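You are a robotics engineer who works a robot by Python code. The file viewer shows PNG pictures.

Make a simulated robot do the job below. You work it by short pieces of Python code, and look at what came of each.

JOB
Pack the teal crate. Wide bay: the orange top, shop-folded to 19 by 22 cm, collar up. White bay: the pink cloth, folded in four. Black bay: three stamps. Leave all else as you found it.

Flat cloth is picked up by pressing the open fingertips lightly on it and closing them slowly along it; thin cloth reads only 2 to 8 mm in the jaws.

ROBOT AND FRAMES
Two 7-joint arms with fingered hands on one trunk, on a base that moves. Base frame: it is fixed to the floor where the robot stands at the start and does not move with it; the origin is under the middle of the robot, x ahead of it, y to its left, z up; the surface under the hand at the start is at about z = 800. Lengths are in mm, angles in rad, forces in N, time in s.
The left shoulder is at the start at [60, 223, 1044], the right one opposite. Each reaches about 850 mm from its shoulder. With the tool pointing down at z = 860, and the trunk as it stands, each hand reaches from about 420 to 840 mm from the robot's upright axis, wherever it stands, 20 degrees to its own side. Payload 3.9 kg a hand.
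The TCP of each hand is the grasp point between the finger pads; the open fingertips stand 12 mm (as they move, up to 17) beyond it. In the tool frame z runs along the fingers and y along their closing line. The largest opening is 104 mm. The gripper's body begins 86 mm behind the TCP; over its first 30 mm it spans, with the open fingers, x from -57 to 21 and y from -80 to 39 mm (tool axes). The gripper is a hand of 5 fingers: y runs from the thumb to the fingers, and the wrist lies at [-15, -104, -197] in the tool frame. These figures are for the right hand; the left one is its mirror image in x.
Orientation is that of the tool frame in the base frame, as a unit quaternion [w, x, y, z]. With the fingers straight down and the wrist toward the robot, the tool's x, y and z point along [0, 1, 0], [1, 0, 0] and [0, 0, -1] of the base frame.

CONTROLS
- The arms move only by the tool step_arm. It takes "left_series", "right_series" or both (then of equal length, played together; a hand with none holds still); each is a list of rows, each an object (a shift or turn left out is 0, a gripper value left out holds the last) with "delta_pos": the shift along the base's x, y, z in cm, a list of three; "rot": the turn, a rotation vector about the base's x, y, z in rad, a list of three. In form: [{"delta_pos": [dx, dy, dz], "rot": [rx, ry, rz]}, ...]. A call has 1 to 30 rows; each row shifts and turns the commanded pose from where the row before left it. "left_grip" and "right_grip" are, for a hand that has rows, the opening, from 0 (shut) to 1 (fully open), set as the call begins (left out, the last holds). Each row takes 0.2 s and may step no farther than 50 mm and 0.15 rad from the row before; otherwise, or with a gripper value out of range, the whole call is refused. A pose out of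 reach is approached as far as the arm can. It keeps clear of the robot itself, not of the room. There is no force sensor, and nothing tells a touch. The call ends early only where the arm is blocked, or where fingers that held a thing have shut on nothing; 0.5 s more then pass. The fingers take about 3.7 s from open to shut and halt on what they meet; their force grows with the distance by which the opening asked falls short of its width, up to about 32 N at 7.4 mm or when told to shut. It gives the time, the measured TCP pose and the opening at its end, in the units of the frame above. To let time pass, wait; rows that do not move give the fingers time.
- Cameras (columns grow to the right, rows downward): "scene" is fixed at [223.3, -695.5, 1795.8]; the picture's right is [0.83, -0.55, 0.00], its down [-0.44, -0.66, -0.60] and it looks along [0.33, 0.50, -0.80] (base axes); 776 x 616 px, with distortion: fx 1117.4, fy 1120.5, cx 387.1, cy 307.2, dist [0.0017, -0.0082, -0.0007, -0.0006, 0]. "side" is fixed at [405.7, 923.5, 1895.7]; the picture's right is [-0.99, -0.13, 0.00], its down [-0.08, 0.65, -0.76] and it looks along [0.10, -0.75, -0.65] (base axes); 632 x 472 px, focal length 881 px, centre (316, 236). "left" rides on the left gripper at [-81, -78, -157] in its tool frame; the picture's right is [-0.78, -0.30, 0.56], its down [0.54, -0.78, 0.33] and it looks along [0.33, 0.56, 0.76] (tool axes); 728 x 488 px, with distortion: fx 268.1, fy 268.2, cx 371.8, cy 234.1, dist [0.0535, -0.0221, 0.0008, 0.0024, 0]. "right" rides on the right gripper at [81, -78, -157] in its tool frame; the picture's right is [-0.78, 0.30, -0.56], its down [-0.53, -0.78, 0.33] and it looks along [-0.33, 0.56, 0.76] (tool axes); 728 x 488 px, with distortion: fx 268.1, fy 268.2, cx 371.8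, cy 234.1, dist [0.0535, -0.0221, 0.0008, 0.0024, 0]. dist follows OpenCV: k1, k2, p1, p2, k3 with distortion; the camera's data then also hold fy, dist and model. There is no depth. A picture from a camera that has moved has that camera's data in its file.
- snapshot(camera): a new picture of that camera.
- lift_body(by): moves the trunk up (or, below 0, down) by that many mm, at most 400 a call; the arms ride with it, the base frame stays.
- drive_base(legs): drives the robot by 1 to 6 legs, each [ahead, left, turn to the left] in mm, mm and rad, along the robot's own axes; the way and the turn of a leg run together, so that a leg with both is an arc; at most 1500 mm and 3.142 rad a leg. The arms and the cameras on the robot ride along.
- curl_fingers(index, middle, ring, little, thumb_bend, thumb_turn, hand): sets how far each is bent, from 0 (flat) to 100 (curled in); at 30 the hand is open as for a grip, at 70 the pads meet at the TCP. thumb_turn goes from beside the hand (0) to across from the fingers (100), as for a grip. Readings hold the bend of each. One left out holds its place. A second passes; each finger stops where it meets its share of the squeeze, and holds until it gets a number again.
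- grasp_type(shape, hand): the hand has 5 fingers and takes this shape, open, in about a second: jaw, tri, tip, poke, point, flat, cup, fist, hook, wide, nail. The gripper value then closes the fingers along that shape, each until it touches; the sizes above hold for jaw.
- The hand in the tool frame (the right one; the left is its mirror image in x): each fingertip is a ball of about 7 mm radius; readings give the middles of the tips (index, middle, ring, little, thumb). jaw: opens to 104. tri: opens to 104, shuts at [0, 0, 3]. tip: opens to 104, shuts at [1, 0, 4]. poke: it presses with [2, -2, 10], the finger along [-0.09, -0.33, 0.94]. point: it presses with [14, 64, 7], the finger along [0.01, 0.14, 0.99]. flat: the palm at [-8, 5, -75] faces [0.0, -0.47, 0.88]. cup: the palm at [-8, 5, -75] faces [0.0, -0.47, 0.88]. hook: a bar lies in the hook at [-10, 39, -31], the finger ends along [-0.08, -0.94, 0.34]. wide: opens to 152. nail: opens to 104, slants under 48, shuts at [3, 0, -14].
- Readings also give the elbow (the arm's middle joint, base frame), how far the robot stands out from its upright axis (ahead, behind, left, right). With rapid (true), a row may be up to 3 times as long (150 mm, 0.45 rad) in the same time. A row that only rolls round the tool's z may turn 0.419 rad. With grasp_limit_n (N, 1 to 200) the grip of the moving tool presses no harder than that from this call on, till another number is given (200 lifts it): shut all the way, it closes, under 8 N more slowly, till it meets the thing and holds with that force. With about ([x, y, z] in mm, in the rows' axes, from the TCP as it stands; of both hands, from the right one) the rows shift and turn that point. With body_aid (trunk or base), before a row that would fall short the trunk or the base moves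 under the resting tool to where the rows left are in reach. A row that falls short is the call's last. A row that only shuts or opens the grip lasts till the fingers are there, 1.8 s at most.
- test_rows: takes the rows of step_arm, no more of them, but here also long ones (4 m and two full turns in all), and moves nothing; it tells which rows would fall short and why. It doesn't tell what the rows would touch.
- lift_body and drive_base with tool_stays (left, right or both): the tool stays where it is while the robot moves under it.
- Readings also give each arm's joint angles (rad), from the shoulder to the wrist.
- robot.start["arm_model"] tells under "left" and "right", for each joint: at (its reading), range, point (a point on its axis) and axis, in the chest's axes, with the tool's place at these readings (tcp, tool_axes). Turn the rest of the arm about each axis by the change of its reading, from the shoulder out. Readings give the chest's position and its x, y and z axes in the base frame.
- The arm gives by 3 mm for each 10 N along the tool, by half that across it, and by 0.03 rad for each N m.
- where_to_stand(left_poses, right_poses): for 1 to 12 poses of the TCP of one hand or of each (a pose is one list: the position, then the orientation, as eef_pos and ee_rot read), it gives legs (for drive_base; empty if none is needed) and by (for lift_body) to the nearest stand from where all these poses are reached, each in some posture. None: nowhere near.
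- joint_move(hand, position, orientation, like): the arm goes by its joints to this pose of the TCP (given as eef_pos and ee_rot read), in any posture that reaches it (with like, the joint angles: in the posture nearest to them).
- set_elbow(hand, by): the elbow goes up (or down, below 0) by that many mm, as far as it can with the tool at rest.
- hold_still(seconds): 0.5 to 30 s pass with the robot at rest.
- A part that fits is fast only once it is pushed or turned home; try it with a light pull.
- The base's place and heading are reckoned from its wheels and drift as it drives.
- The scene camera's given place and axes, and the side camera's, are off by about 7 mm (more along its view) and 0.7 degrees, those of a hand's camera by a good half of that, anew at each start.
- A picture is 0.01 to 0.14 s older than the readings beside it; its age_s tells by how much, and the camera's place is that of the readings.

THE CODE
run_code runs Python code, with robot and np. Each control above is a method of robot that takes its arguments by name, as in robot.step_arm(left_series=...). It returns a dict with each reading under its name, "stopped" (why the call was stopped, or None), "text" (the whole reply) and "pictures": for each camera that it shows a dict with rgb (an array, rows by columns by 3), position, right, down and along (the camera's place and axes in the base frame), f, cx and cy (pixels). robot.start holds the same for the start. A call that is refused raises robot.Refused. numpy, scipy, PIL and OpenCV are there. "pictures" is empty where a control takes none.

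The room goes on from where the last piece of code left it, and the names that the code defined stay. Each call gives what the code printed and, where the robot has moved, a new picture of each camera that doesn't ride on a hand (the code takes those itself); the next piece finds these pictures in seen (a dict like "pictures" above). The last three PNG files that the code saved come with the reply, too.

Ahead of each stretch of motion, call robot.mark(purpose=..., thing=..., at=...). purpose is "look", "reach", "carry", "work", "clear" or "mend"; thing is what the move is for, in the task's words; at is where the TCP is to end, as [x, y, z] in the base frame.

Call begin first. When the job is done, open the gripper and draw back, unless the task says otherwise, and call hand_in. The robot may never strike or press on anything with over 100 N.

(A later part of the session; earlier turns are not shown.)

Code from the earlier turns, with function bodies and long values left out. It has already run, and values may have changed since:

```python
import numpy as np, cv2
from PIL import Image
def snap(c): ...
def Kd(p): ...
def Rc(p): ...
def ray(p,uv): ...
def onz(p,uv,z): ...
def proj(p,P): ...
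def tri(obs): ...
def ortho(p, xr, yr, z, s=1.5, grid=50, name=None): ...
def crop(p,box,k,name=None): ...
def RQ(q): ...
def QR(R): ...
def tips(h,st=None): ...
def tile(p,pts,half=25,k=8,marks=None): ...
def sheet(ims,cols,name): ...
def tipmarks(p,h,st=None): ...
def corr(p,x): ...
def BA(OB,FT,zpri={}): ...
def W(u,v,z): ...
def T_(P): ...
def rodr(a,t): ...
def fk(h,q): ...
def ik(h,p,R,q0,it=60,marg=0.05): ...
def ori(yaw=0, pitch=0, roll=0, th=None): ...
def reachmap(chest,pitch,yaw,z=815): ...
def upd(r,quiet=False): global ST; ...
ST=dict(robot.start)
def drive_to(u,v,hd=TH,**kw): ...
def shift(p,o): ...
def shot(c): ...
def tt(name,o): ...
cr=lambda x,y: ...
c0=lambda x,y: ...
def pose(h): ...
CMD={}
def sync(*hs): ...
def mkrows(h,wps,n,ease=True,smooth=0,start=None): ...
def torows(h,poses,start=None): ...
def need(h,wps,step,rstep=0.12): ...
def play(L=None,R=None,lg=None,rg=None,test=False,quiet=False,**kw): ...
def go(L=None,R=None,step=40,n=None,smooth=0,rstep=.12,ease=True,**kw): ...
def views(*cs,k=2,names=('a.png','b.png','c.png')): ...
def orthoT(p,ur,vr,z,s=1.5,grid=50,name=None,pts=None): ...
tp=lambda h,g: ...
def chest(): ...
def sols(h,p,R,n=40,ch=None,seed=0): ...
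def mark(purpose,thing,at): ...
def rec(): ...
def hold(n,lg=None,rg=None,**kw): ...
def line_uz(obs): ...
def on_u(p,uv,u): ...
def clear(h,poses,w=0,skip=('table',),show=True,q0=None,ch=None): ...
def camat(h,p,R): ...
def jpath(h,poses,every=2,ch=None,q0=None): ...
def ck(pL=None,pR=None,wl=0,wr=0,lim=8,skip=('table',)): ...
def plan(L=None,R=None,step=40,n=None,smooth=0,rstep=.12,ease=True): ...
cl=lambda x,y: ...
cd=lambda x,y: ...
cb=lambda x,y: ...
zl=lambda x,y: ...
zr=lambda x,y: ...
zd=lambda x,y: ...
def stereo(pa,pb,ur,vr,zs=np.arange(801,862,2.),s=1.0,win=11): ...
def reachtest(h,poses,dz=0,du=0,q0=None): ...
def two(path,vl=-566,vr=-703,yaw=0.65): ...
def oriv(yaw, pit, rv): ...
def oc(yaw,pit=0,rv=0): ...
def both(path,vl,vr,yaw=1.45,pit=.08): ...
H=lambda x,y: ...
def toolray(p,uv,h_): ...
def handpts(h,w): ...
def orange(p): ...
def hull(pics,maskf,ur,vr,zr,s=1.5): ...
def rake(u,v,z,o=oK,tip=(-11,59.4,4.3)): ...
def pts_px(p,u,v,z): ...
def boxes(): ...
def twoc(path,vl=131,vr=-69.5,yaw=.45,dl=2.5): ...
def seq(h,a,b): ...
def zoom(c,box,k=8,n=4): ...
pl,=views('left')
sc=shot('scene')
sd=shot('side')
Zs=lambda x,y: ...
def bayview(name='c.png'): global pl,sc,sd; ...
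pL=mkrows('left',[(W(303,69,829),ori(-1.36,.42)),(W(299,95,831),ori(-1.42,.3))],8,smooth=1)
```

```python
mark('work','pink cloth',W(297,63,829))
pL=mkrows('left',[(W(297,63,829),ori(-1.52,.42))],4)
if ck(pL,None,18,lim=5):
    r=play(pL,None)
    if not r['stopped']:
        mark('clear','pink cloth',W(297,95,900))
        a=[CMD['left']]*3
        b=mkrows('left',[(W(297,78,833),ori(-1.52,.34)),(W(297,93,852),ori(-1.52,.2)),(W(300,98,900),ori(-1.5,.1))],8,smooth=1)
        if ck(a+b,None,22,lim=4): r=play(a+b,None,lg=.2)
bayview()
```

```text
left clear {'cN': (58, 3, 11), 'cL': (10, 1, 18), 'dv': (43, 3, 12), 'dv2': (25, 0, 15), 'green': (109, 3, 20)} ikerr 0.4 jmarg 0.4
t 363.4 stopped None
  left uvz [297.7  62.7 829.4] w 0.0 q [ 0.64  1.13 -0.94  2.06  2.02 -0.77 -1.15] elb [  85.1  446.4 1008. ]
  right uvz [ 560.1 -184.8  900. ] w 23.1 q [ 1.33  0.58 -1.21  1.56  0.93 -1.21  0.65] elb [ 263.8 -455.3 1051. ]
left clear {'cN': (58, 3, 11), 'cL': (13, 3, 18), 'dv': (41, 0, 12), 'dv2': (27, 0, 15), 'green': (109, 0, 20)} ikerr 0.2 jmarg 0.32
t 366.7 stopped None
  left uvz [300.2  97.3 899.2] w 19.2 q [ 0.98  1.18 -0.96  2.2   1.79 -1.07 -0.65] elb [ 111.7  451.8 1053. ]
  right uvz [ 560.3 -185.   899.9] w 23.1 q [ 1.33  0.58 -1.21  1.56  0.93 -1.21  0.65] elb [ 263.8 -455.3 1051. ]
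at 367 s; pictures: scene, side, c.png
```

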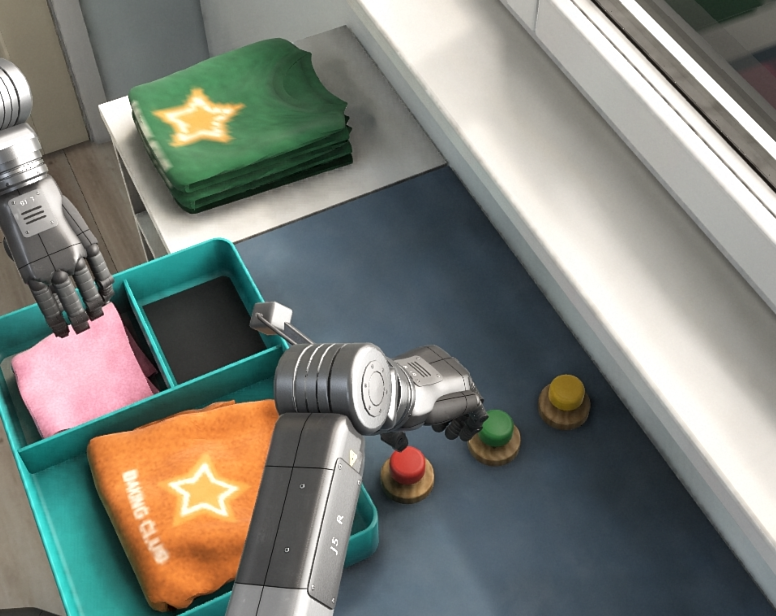

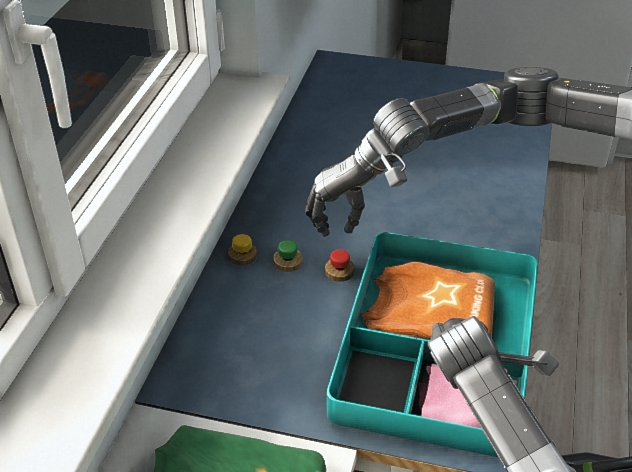

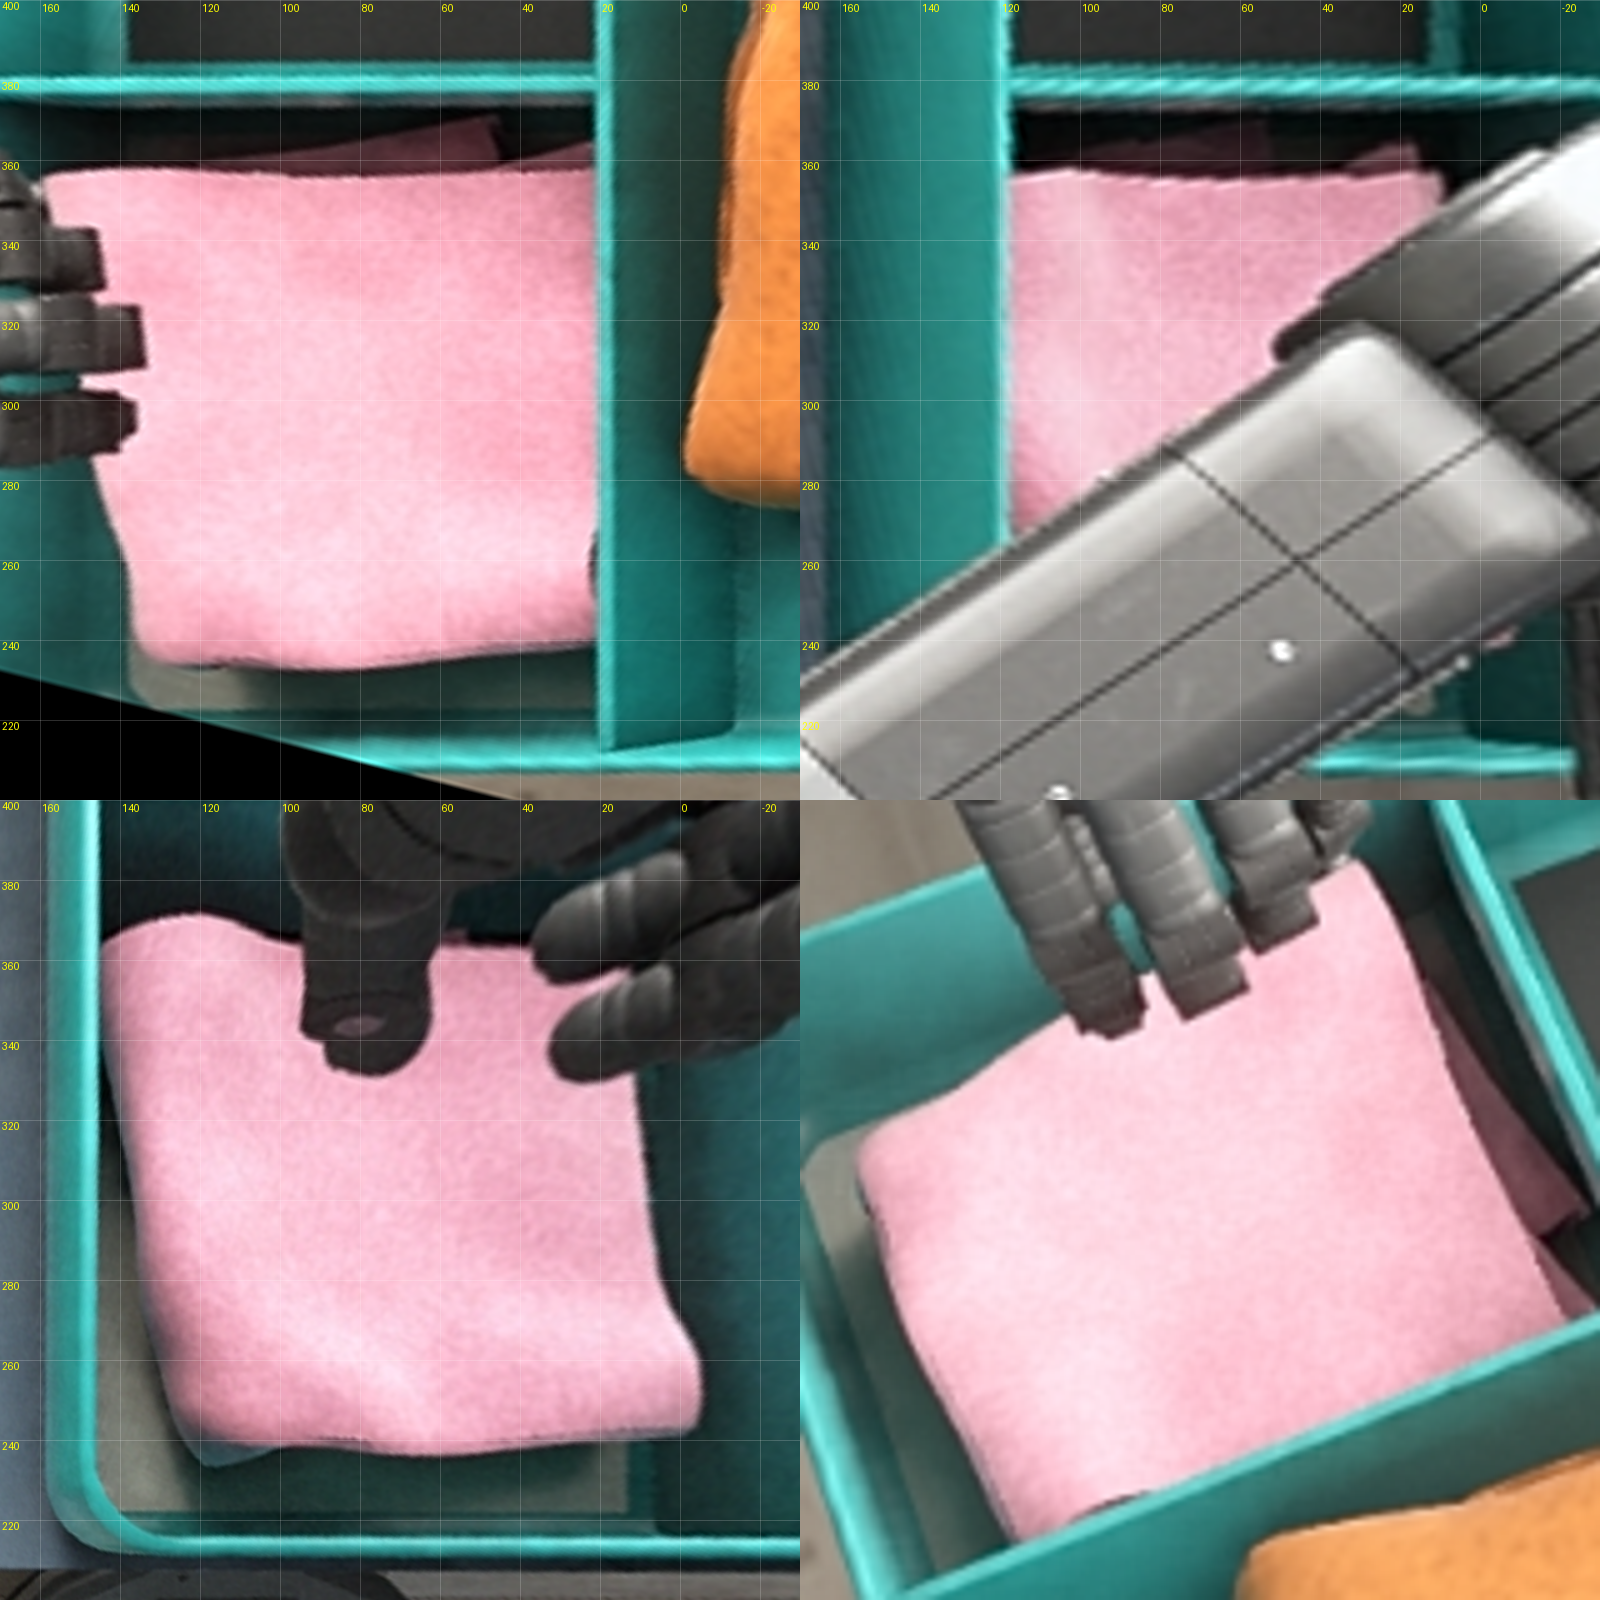

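```python
pl=shot('left')
im=np.mean([shot('left')['rgb'].astype(float) for _ in range(4)],0)
Image.fromarray(im.astype(np.uint8)).resize((1456,976),Image.BICUBIC).save('a.png')
Image.fromarray(np.clip((im[230:440,330:540]/255)**.7*255,0,255).astype(np.uint8)).resize((1050,1050),Image.BICUBIC).save('b.png')
print(T_(pl['position']))
A=zoom('side',(405,345,465,430),12,4);B=zoom('scene',(95,295,175,405),9,4)
sheet([A,B],2,'c.png')
```

```text
[ 214.5  187.1 1047. ]
at 367 s; pictures: a.png, b.png, c.png
```

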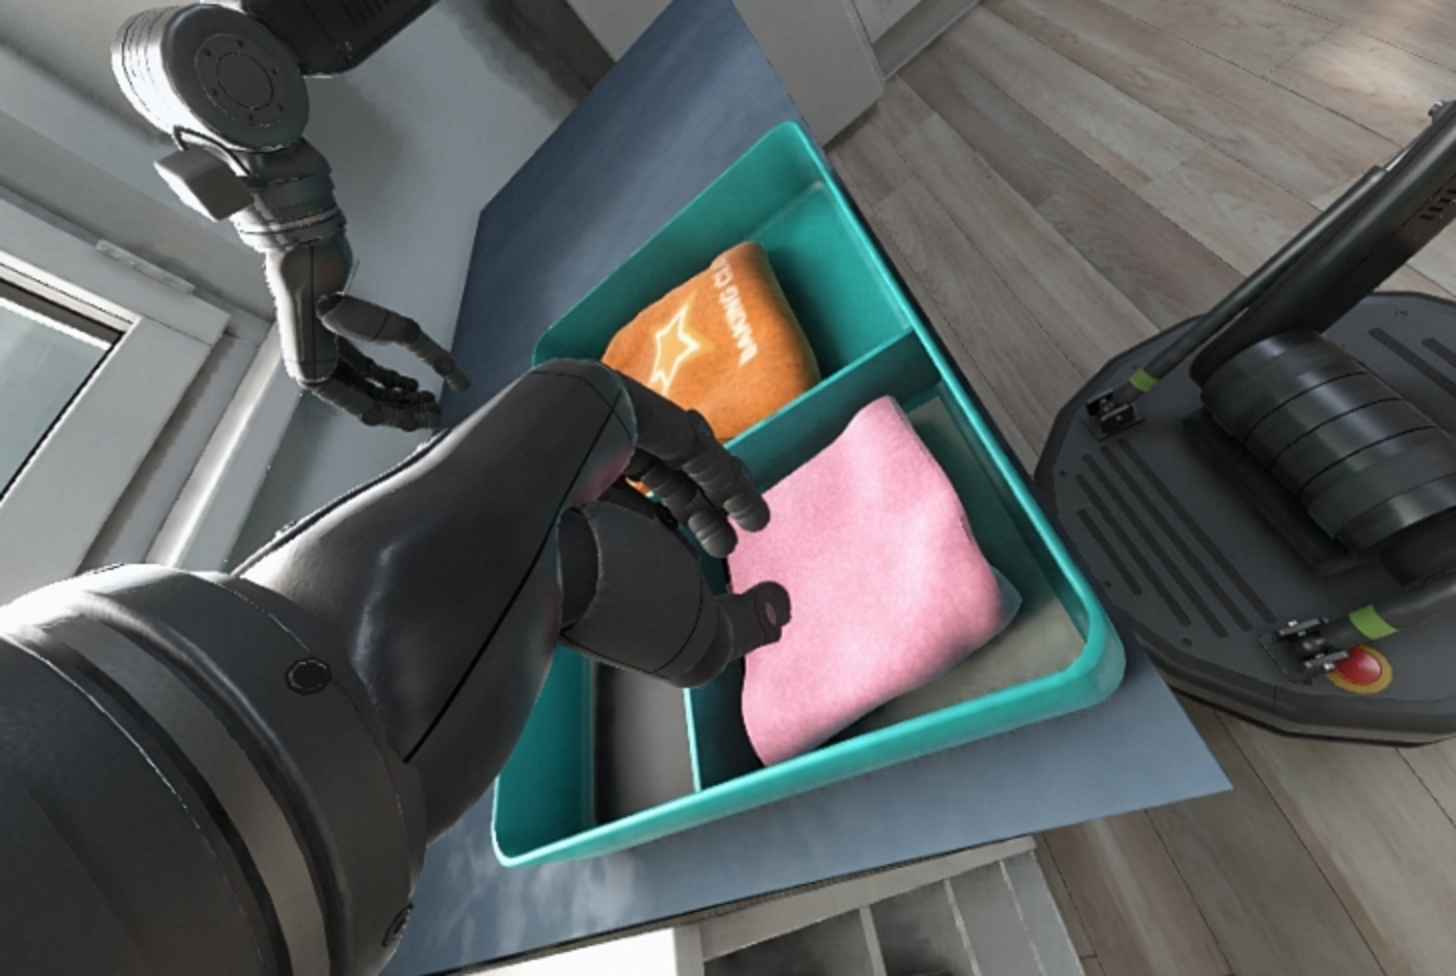

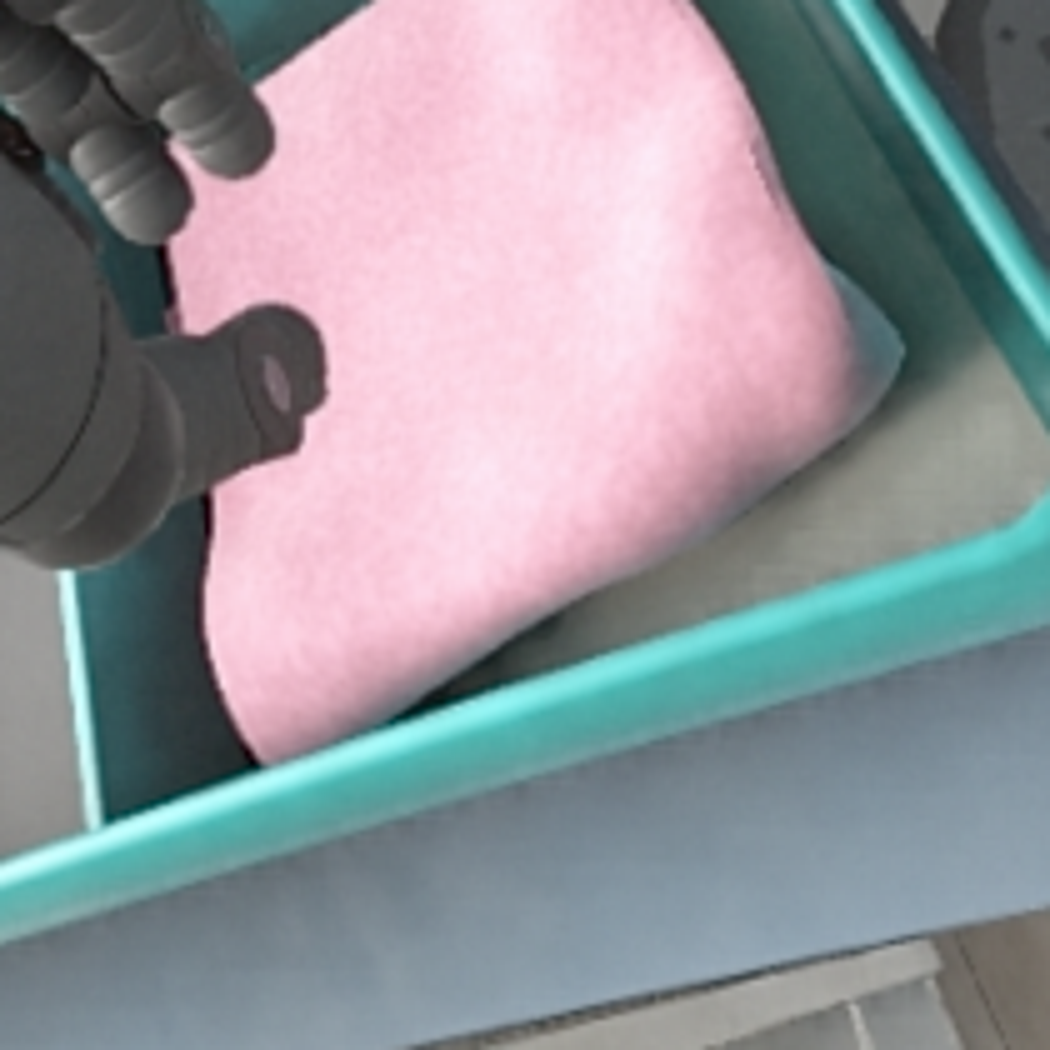

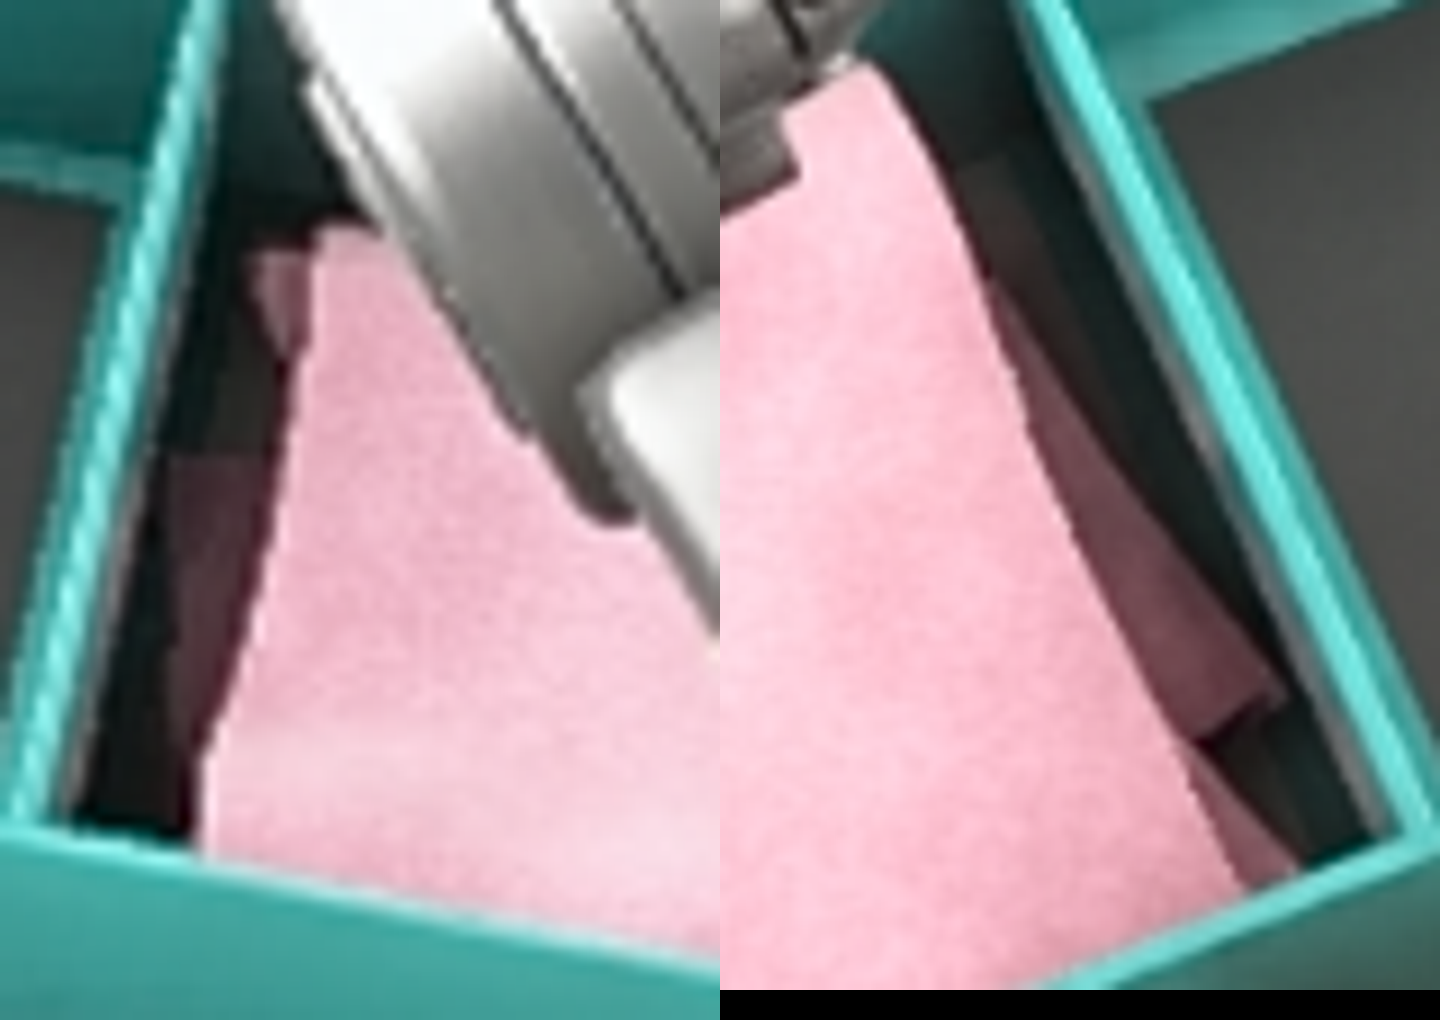

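```python
mark('work','pink cloth',W(303,47,828))
yw=-1.57
pL=mkrows('left',[(W(303,68,856),ori(yw,.1)),(W(303,66,828),ori(yw,.1))],11,smooth=1)
if ck(pL,None,68,lim=5):
    r=play(pL,None,lg=.655)
    print(ST['left_fingertips'])
    p,R=pose('left');print([T_(p+R.apply(t)) for t in ST['left_fingertips']])
bayview()
```

```text
left clear {'cN': (63, 9, 11), 'cL': (22, 3, 16), 'dv': (17, 10, 11), 'dv2': (21, 10, 3)} ikerr 0.1 jmarg 0.32
t 369.5 stopped None
  left uvz [303.   65.4 829.8] w 68.9 q [ 0.88  1.03 -1.06  2.12  1.62 -1.01 -0.7 ] elb [ 131.8  428.1 1012. ]
  right uvz [ 560.2 -185.4  899.9] w 23.1 q [ 1.33  0.58 -1.21  1.56  0.93 -1.21  0.65] elb [ 264.8 -455.1 1051. ]
[[-6.2, 39.8, 4.1], [11.1, 40.6, 4.5], [28.7, 42.0, -0.9], [41.8, 40.6, -11.7], [0.2, -42.7, 2.5]]
[array([297.1,  25.3, 829.4]), array([314.4,  24.7, 829.1]), array([332. ,  23.9, 834.5]), array([345.1,  26.4, 845.2]), array([302.8, 107.7, 823.4])]
at 370 s; pictures: scene, side, c.png
```

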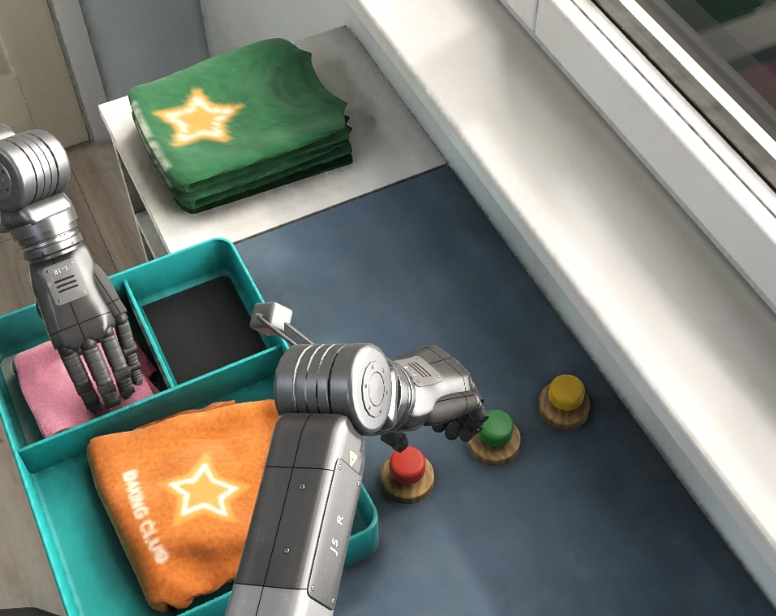

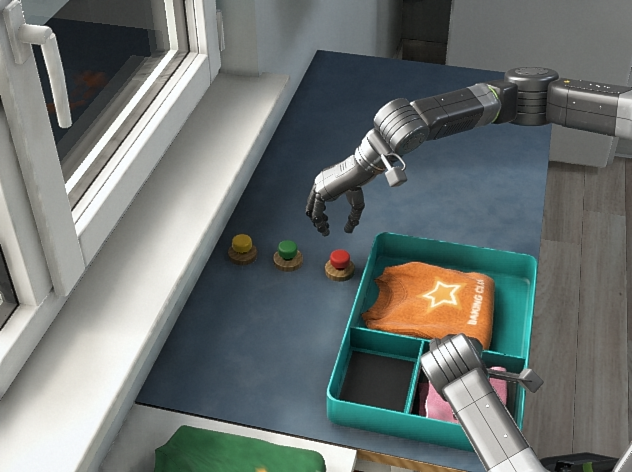

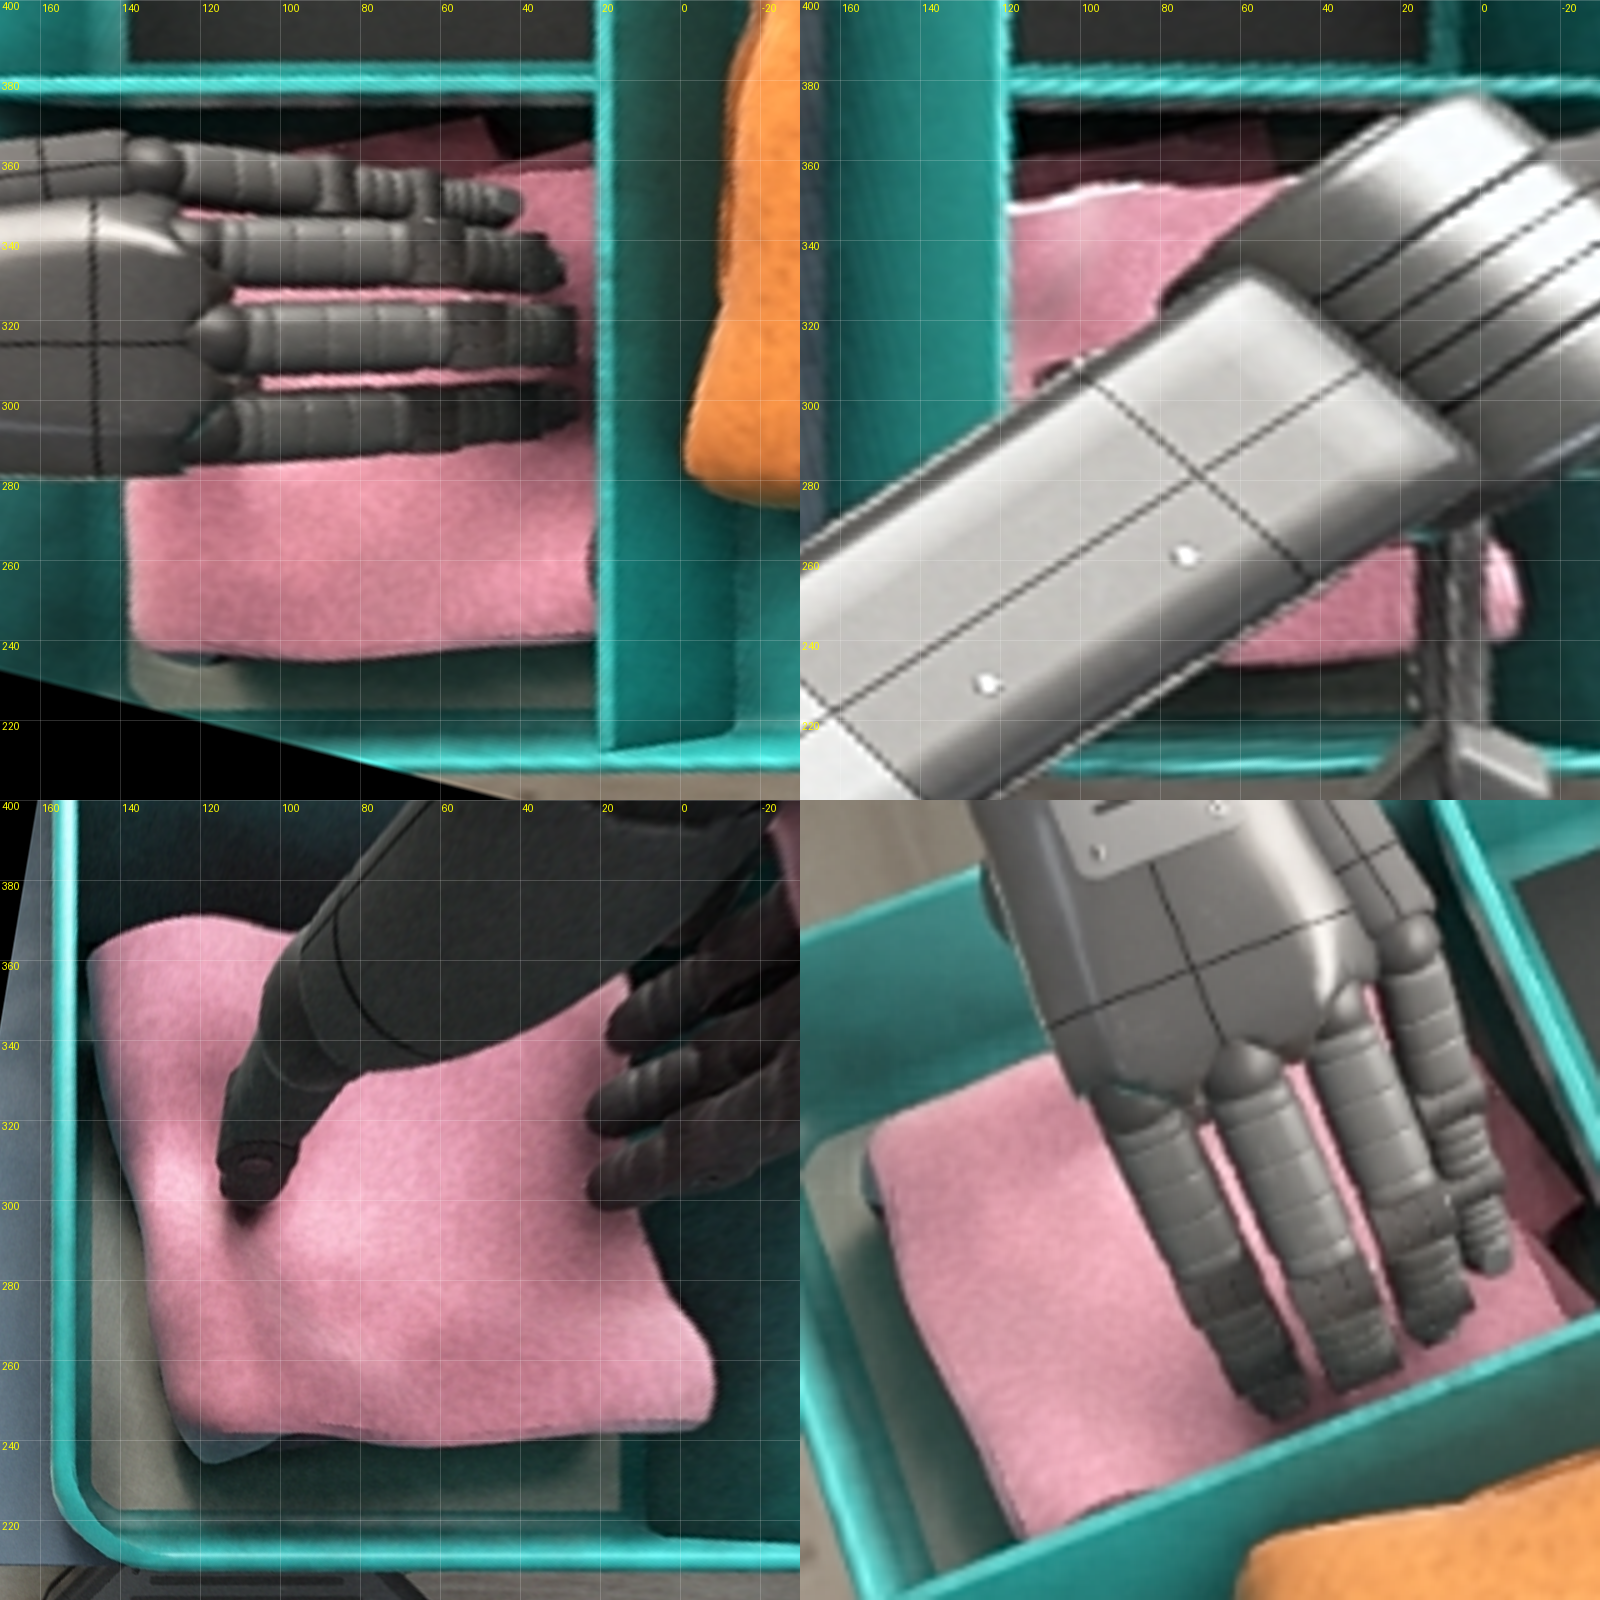

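```python
pL=mkrows('left',[(W(303,45.5,828.6),ori(yw,.18))],8,ease=False)
if ck(pL,None,26,lim=5):
    r=play(pL,None,lg=.25)
    p,R=pose('left');print([T_(p+R.apply(t)) for t in ST['left_fingertips']])
bayview()
```

```text
left clear {'cN': (63, 0, 11), 'cL': (38, 0, 18), 'dv': (16, 7, 11), 'dv2': (20, 1, 3)} ikerr 0.1 jmarg 0.41
t 371.7 stopped None
  left uvz [304.   45.  830.7] w 15.0 q [ 0.85  1.   -1.04  2.1   1.66 -0.96 -0.75] elb [ 133.5  423.3 1002. ]
  right uvz [ 560.3 -185.4  899.9] w 23.1 q [ 1.33  0.58 -1.21  1.56  0.93 -1.21  0.65] elb [ 264.8 -455.1 1051. ]
[array([298.2,  30.7, 828.8]), array([315.1,  30.9, 828. ]), array([332.7,  36.3, 830.8]), array([347.2,  39.2, 844.1]), array([302.6,  64.1, 824.7])]
at 372 s; pictures: scene, side, c.png
```

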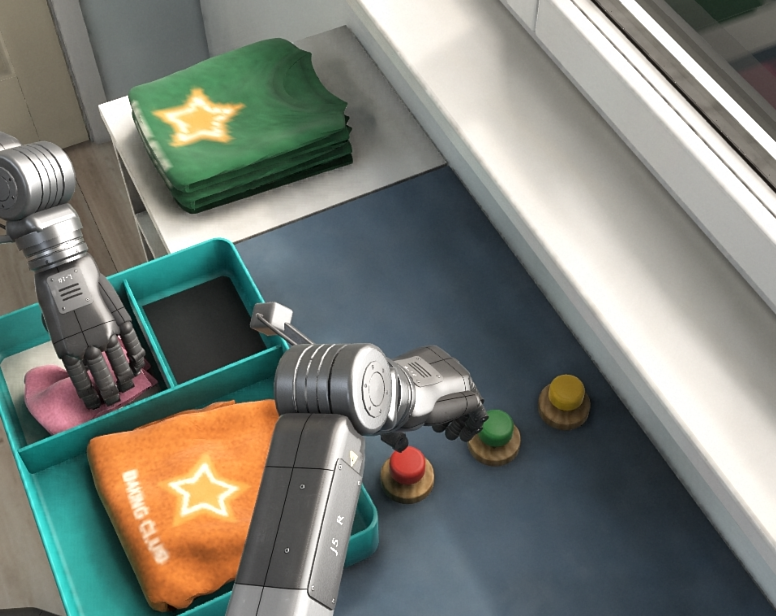

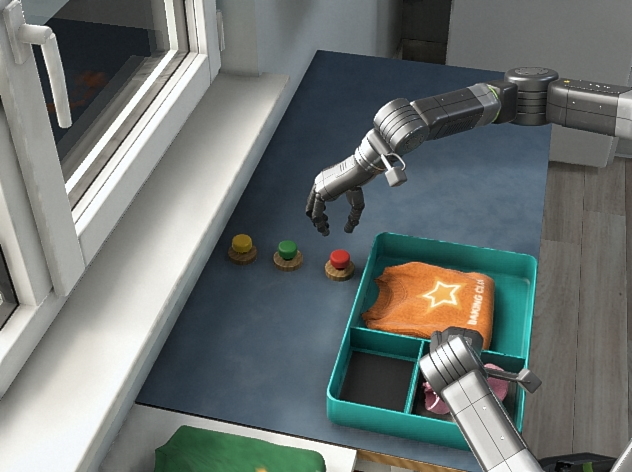

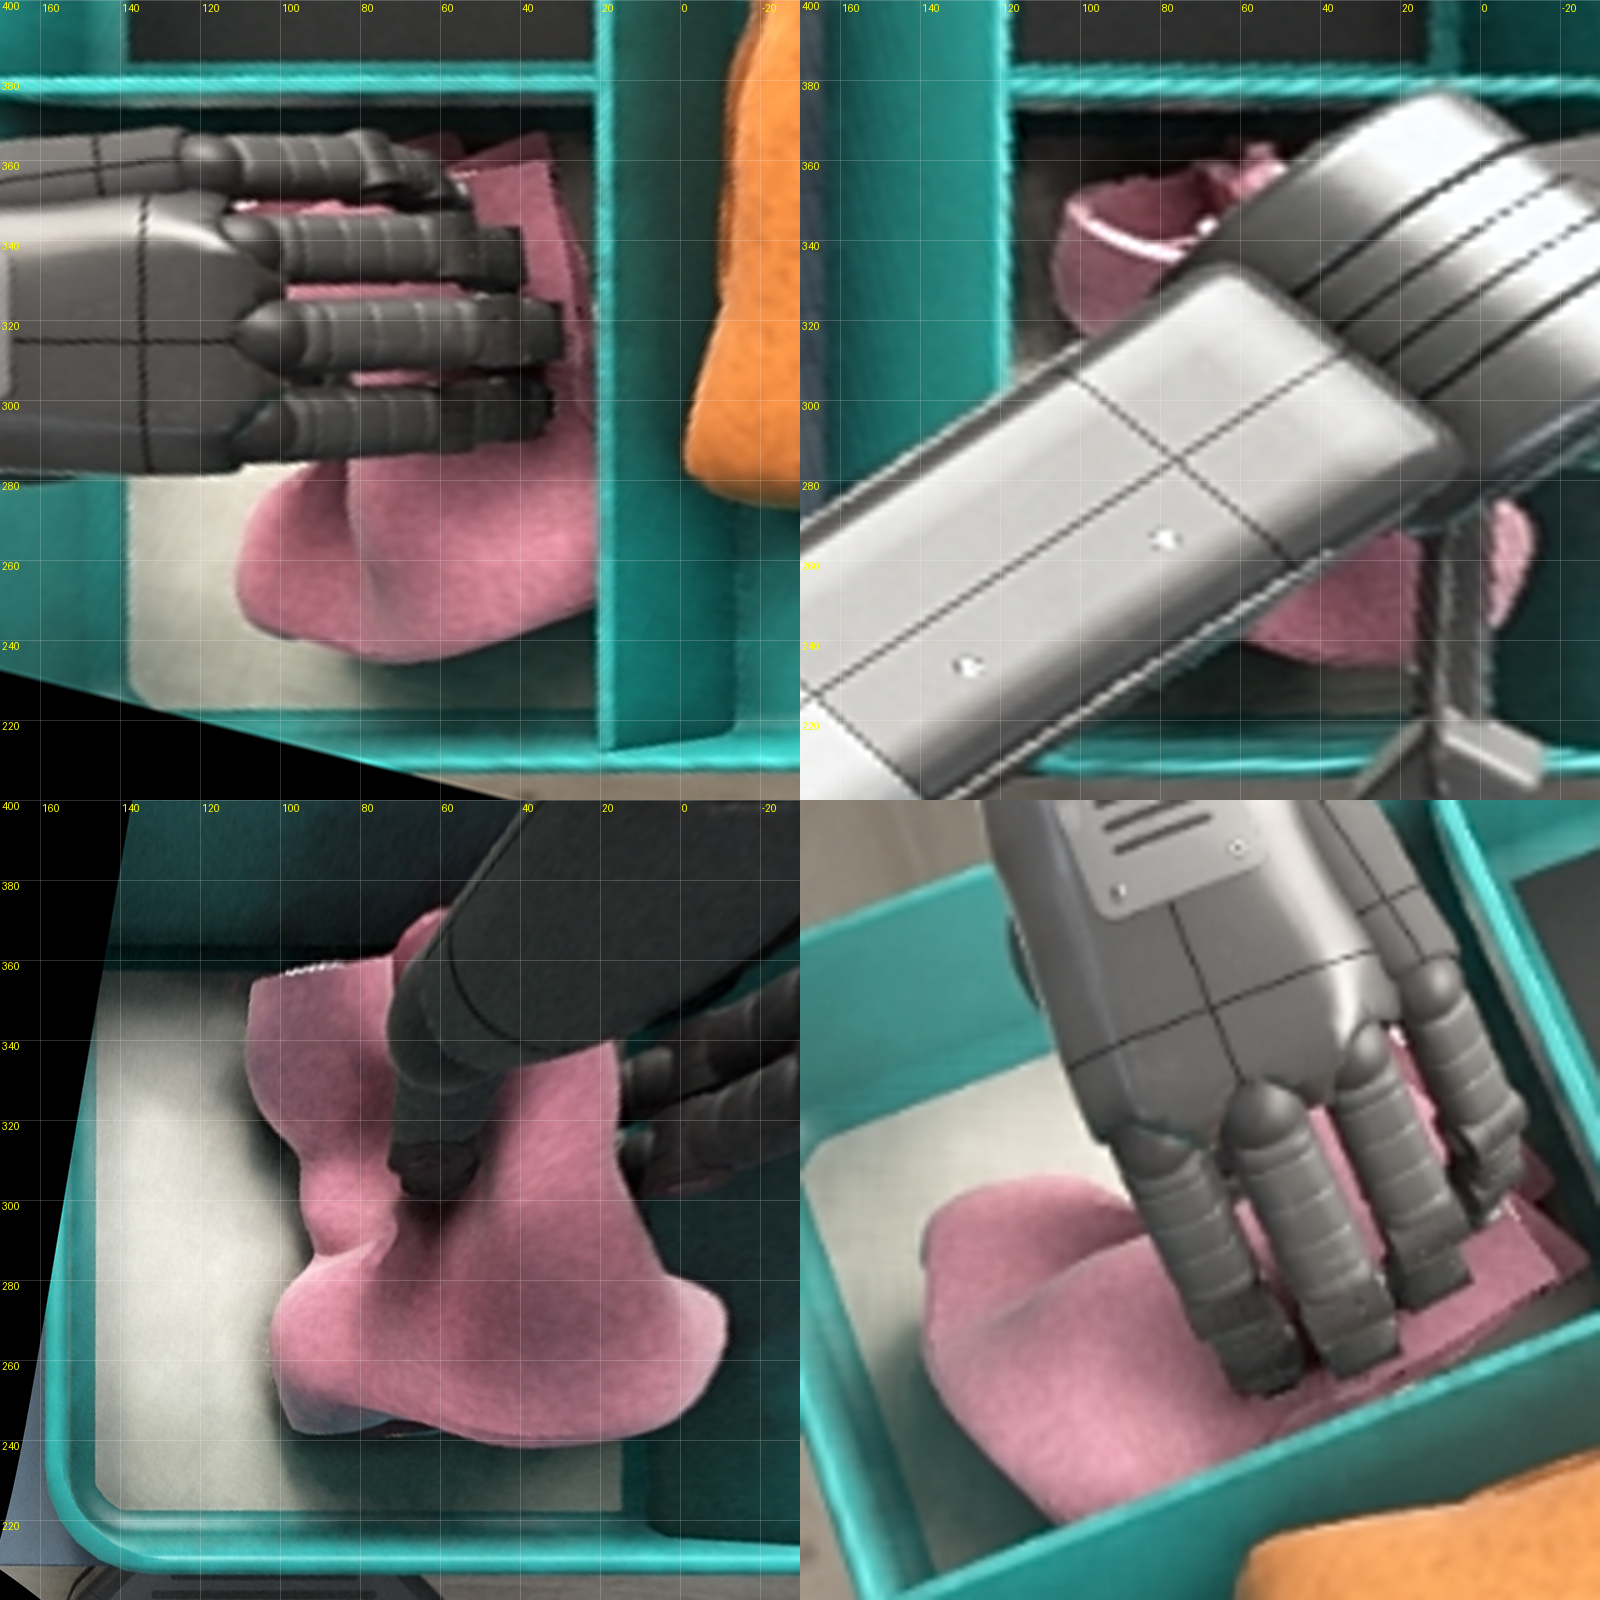

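```python
def tcp_for(tip_uvz,tip_tool,R): return W(*tip_uvz)-R.apply(tip_tool)
mark('work','pink cloth',W(303,39,838))
wps=[]
for w,pt in((24,.3),(33,.4),(42,.46)):
    R=ori(yw,pt);wps.append((tcp_for((303,63,822.7),[0,-(w/2+8.5),2.5],R),R))
print([T_(p) for p,_ in wps])
pL=mkrows('left',wps,6,ease=False)
if ck(pL,None,42,lim=3):
    r=play(pL,None,lg=.405)
    p,R=pose('left');print([T_(p+R.apply(t)) for t in ST['left_fingertips']])
bayview()
```

```text
[array([303. ,  44.2, 831.1]), array([303. ,  40.9, 834.7]), array([303. ,  37.7, 838. ])]
left clear {'cN': (60, 5, 21), 'cL': (37, 5, 18), 'dv': (7, 5, 13), 'dv2': (22, 1, 15), 'green': (99, 5, 20)} ikerr 0.0 jmarg 0.43
t 373.5 stopped None
  left uvz [303.9  38.3 839.8] w 45.1 q [ 0.68  1.05 -0.94  2.04  2.02 -0.81 -1.14] elb [103.  432.5 992. ]
  right uvz [ 560.1 -184.8  900.1] w 23.1 q [ 1.33  0.58 -1.21  1.56  0.93 -1.21  0.65] elb [ 264.8 -455.1 1051. ]
[array([297.4,  11.8, 848.5]), array([315.3,  10.7, 848.5]), array([331.6,  12.9, 853.4]), array([347.1,  16.6, 864.1]), array([303.8,  65.5, 823.1])]
at 374 s; pictures: scene, side, c.png
```

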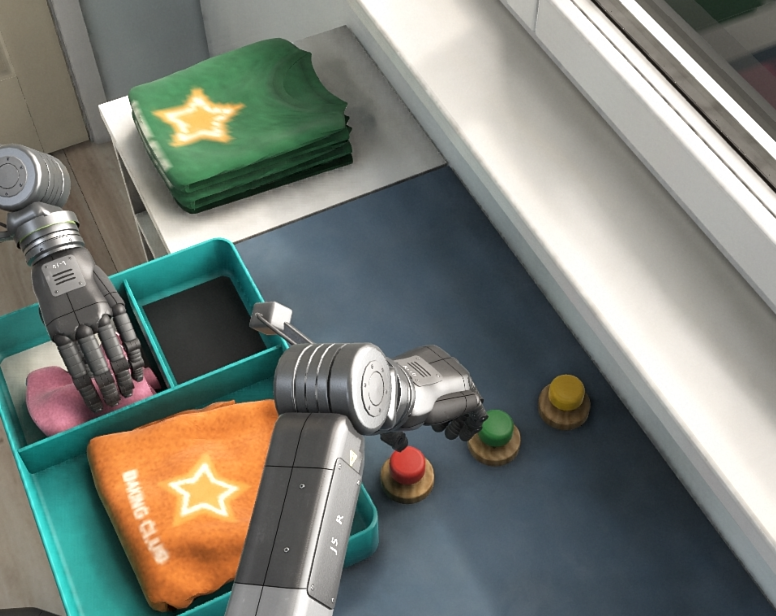

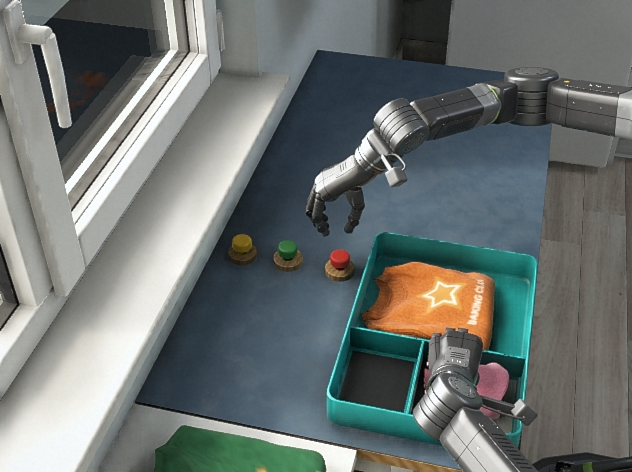

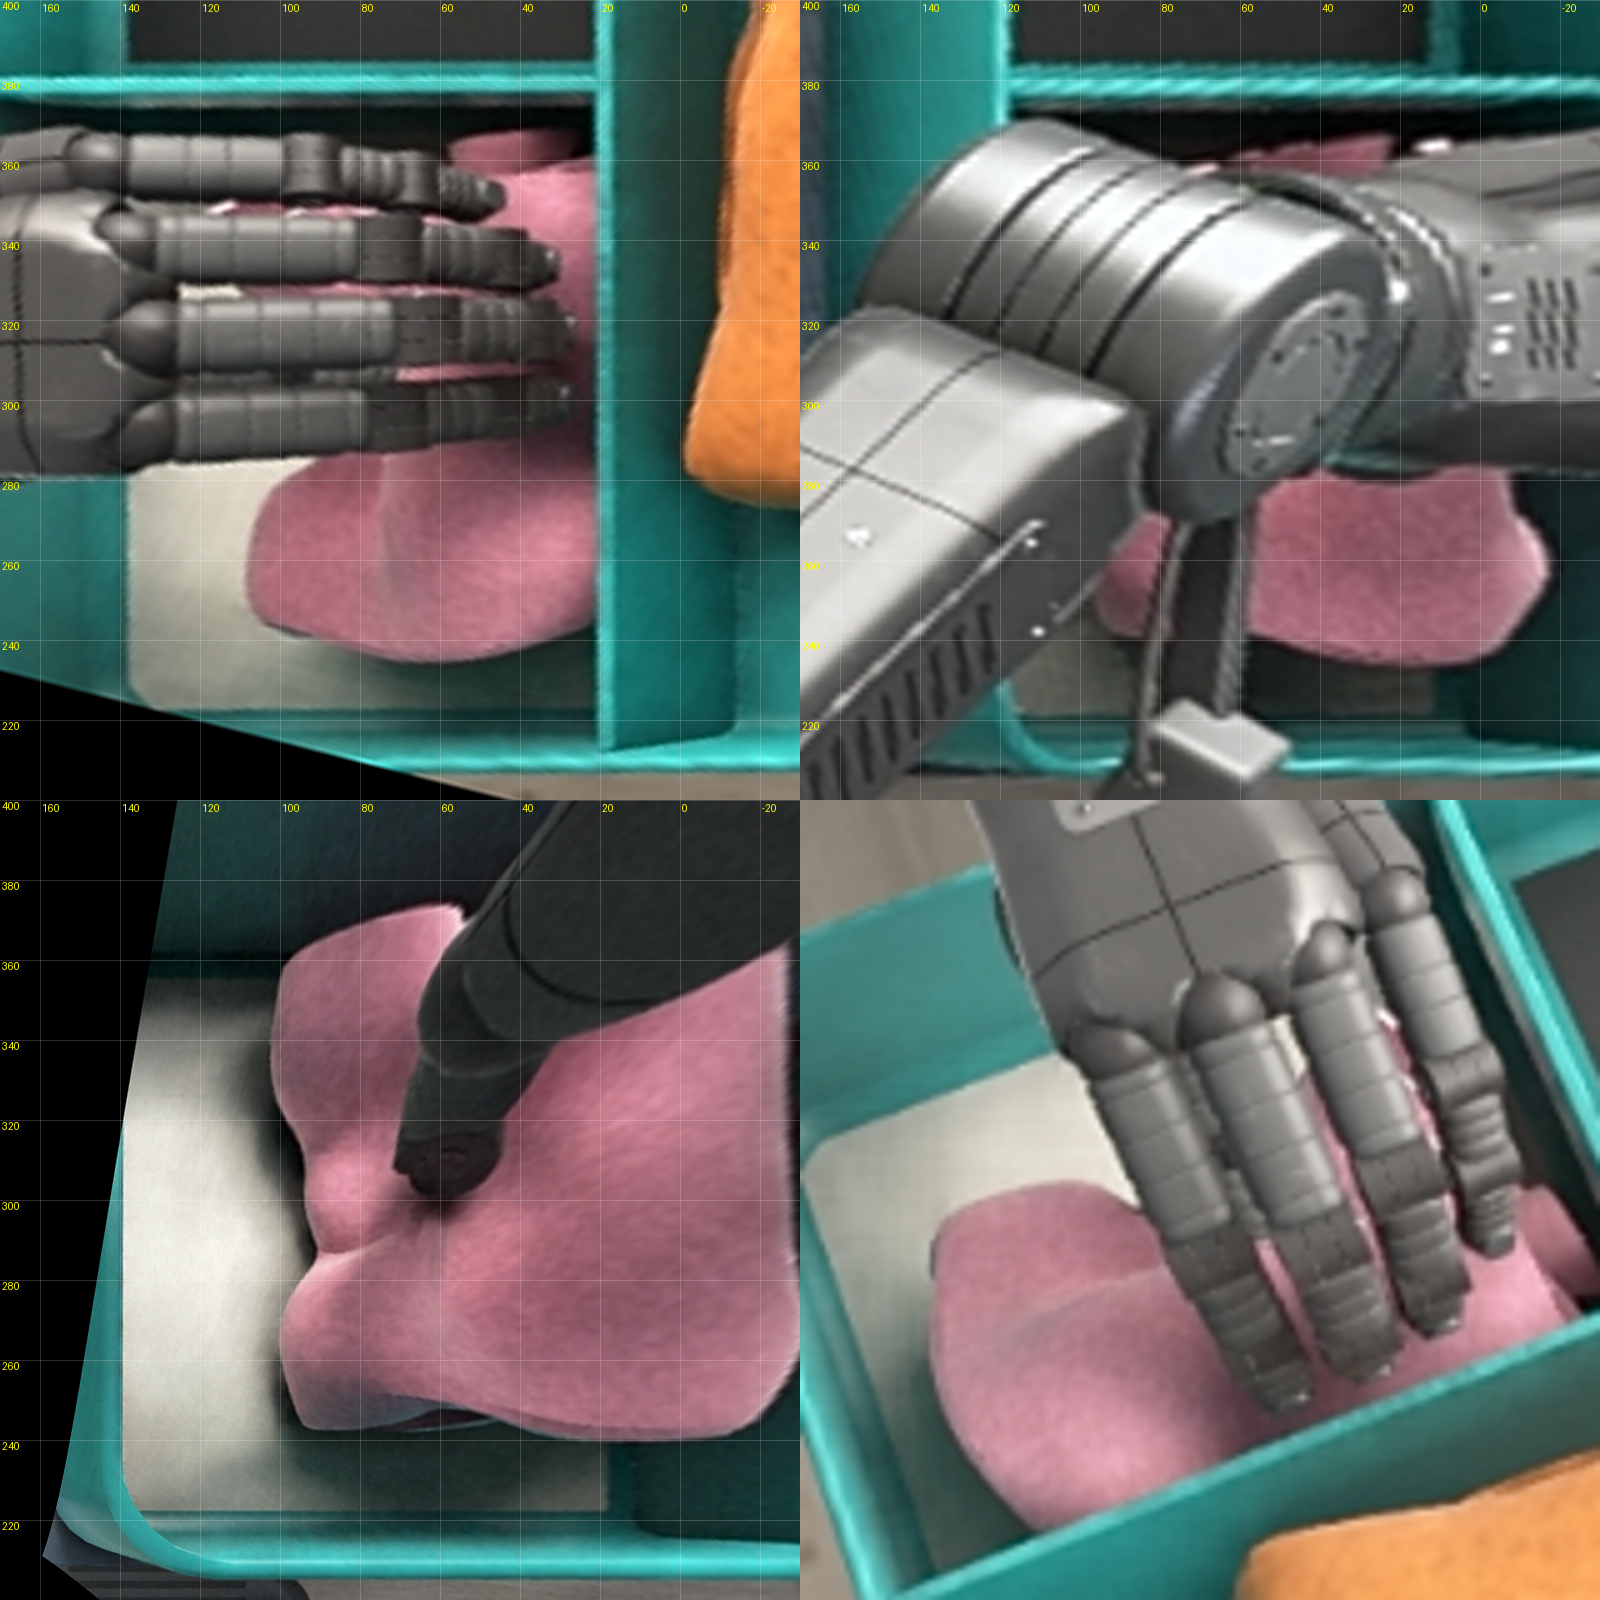

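```python
mark('work','pink cloth',W(303,48,827))
wps=[]
for w,pt,zt in((33,.36,822.7),(24,.2,822.7),(22,.02,824)):
    R=ori(yw,pt);wps.append((tcp_for((303,65,zt),[0,-(w/2+8.5),2.5],R),R))
print([T_(p) for p,_ in wps])
pL=mkrows('left',wps,6,ease=False)
if ck(pL,None,24,lim=3):
    r=play(pL,None,lg=.215)
    p,R=pose('left');print([T_(p+R.apply(t)) for t in ST['left_fingertips']])
bayview()
```

```text
[array([303. ,  42.5, 833.8]), array([303. ,  45.4, 829.2]), array([303. ,  45.6, 826.9])]
left clear {'cN': (63, 5, 8), 'cL': (37, 0, 18), 'dv': (13, 5, 11), 'dv2': (18, 5, 3), 'green': (106, 0, 20)} ikerr 0.0 jmarg 0.39
t 375.7 stopped None
  left uvz [303.8  43.8 829.8] w 18.2 q [ 0.95  0.95 -1.12  2.13  1.5  -1.07 -0.56] elb [ 157.2  411.2 1006. ]
  right uvz [ 560.3 -186.   899.8] w 23.1 q [ 1.33  0.58 -1.21  1.56  0.93 -1.21  0.65] elb [ 264.8 -455.1 1051. ]
[array([297.7,  29.3, 826. ]), array([314.7,  27.7, 827.3]), array([330.6,  31.9, 829.3]), array([346.2,  31.7, 841.8]), array([303. ,  59.1, 826.7])]
at 376 s; pictures: scene, side, c.png
```

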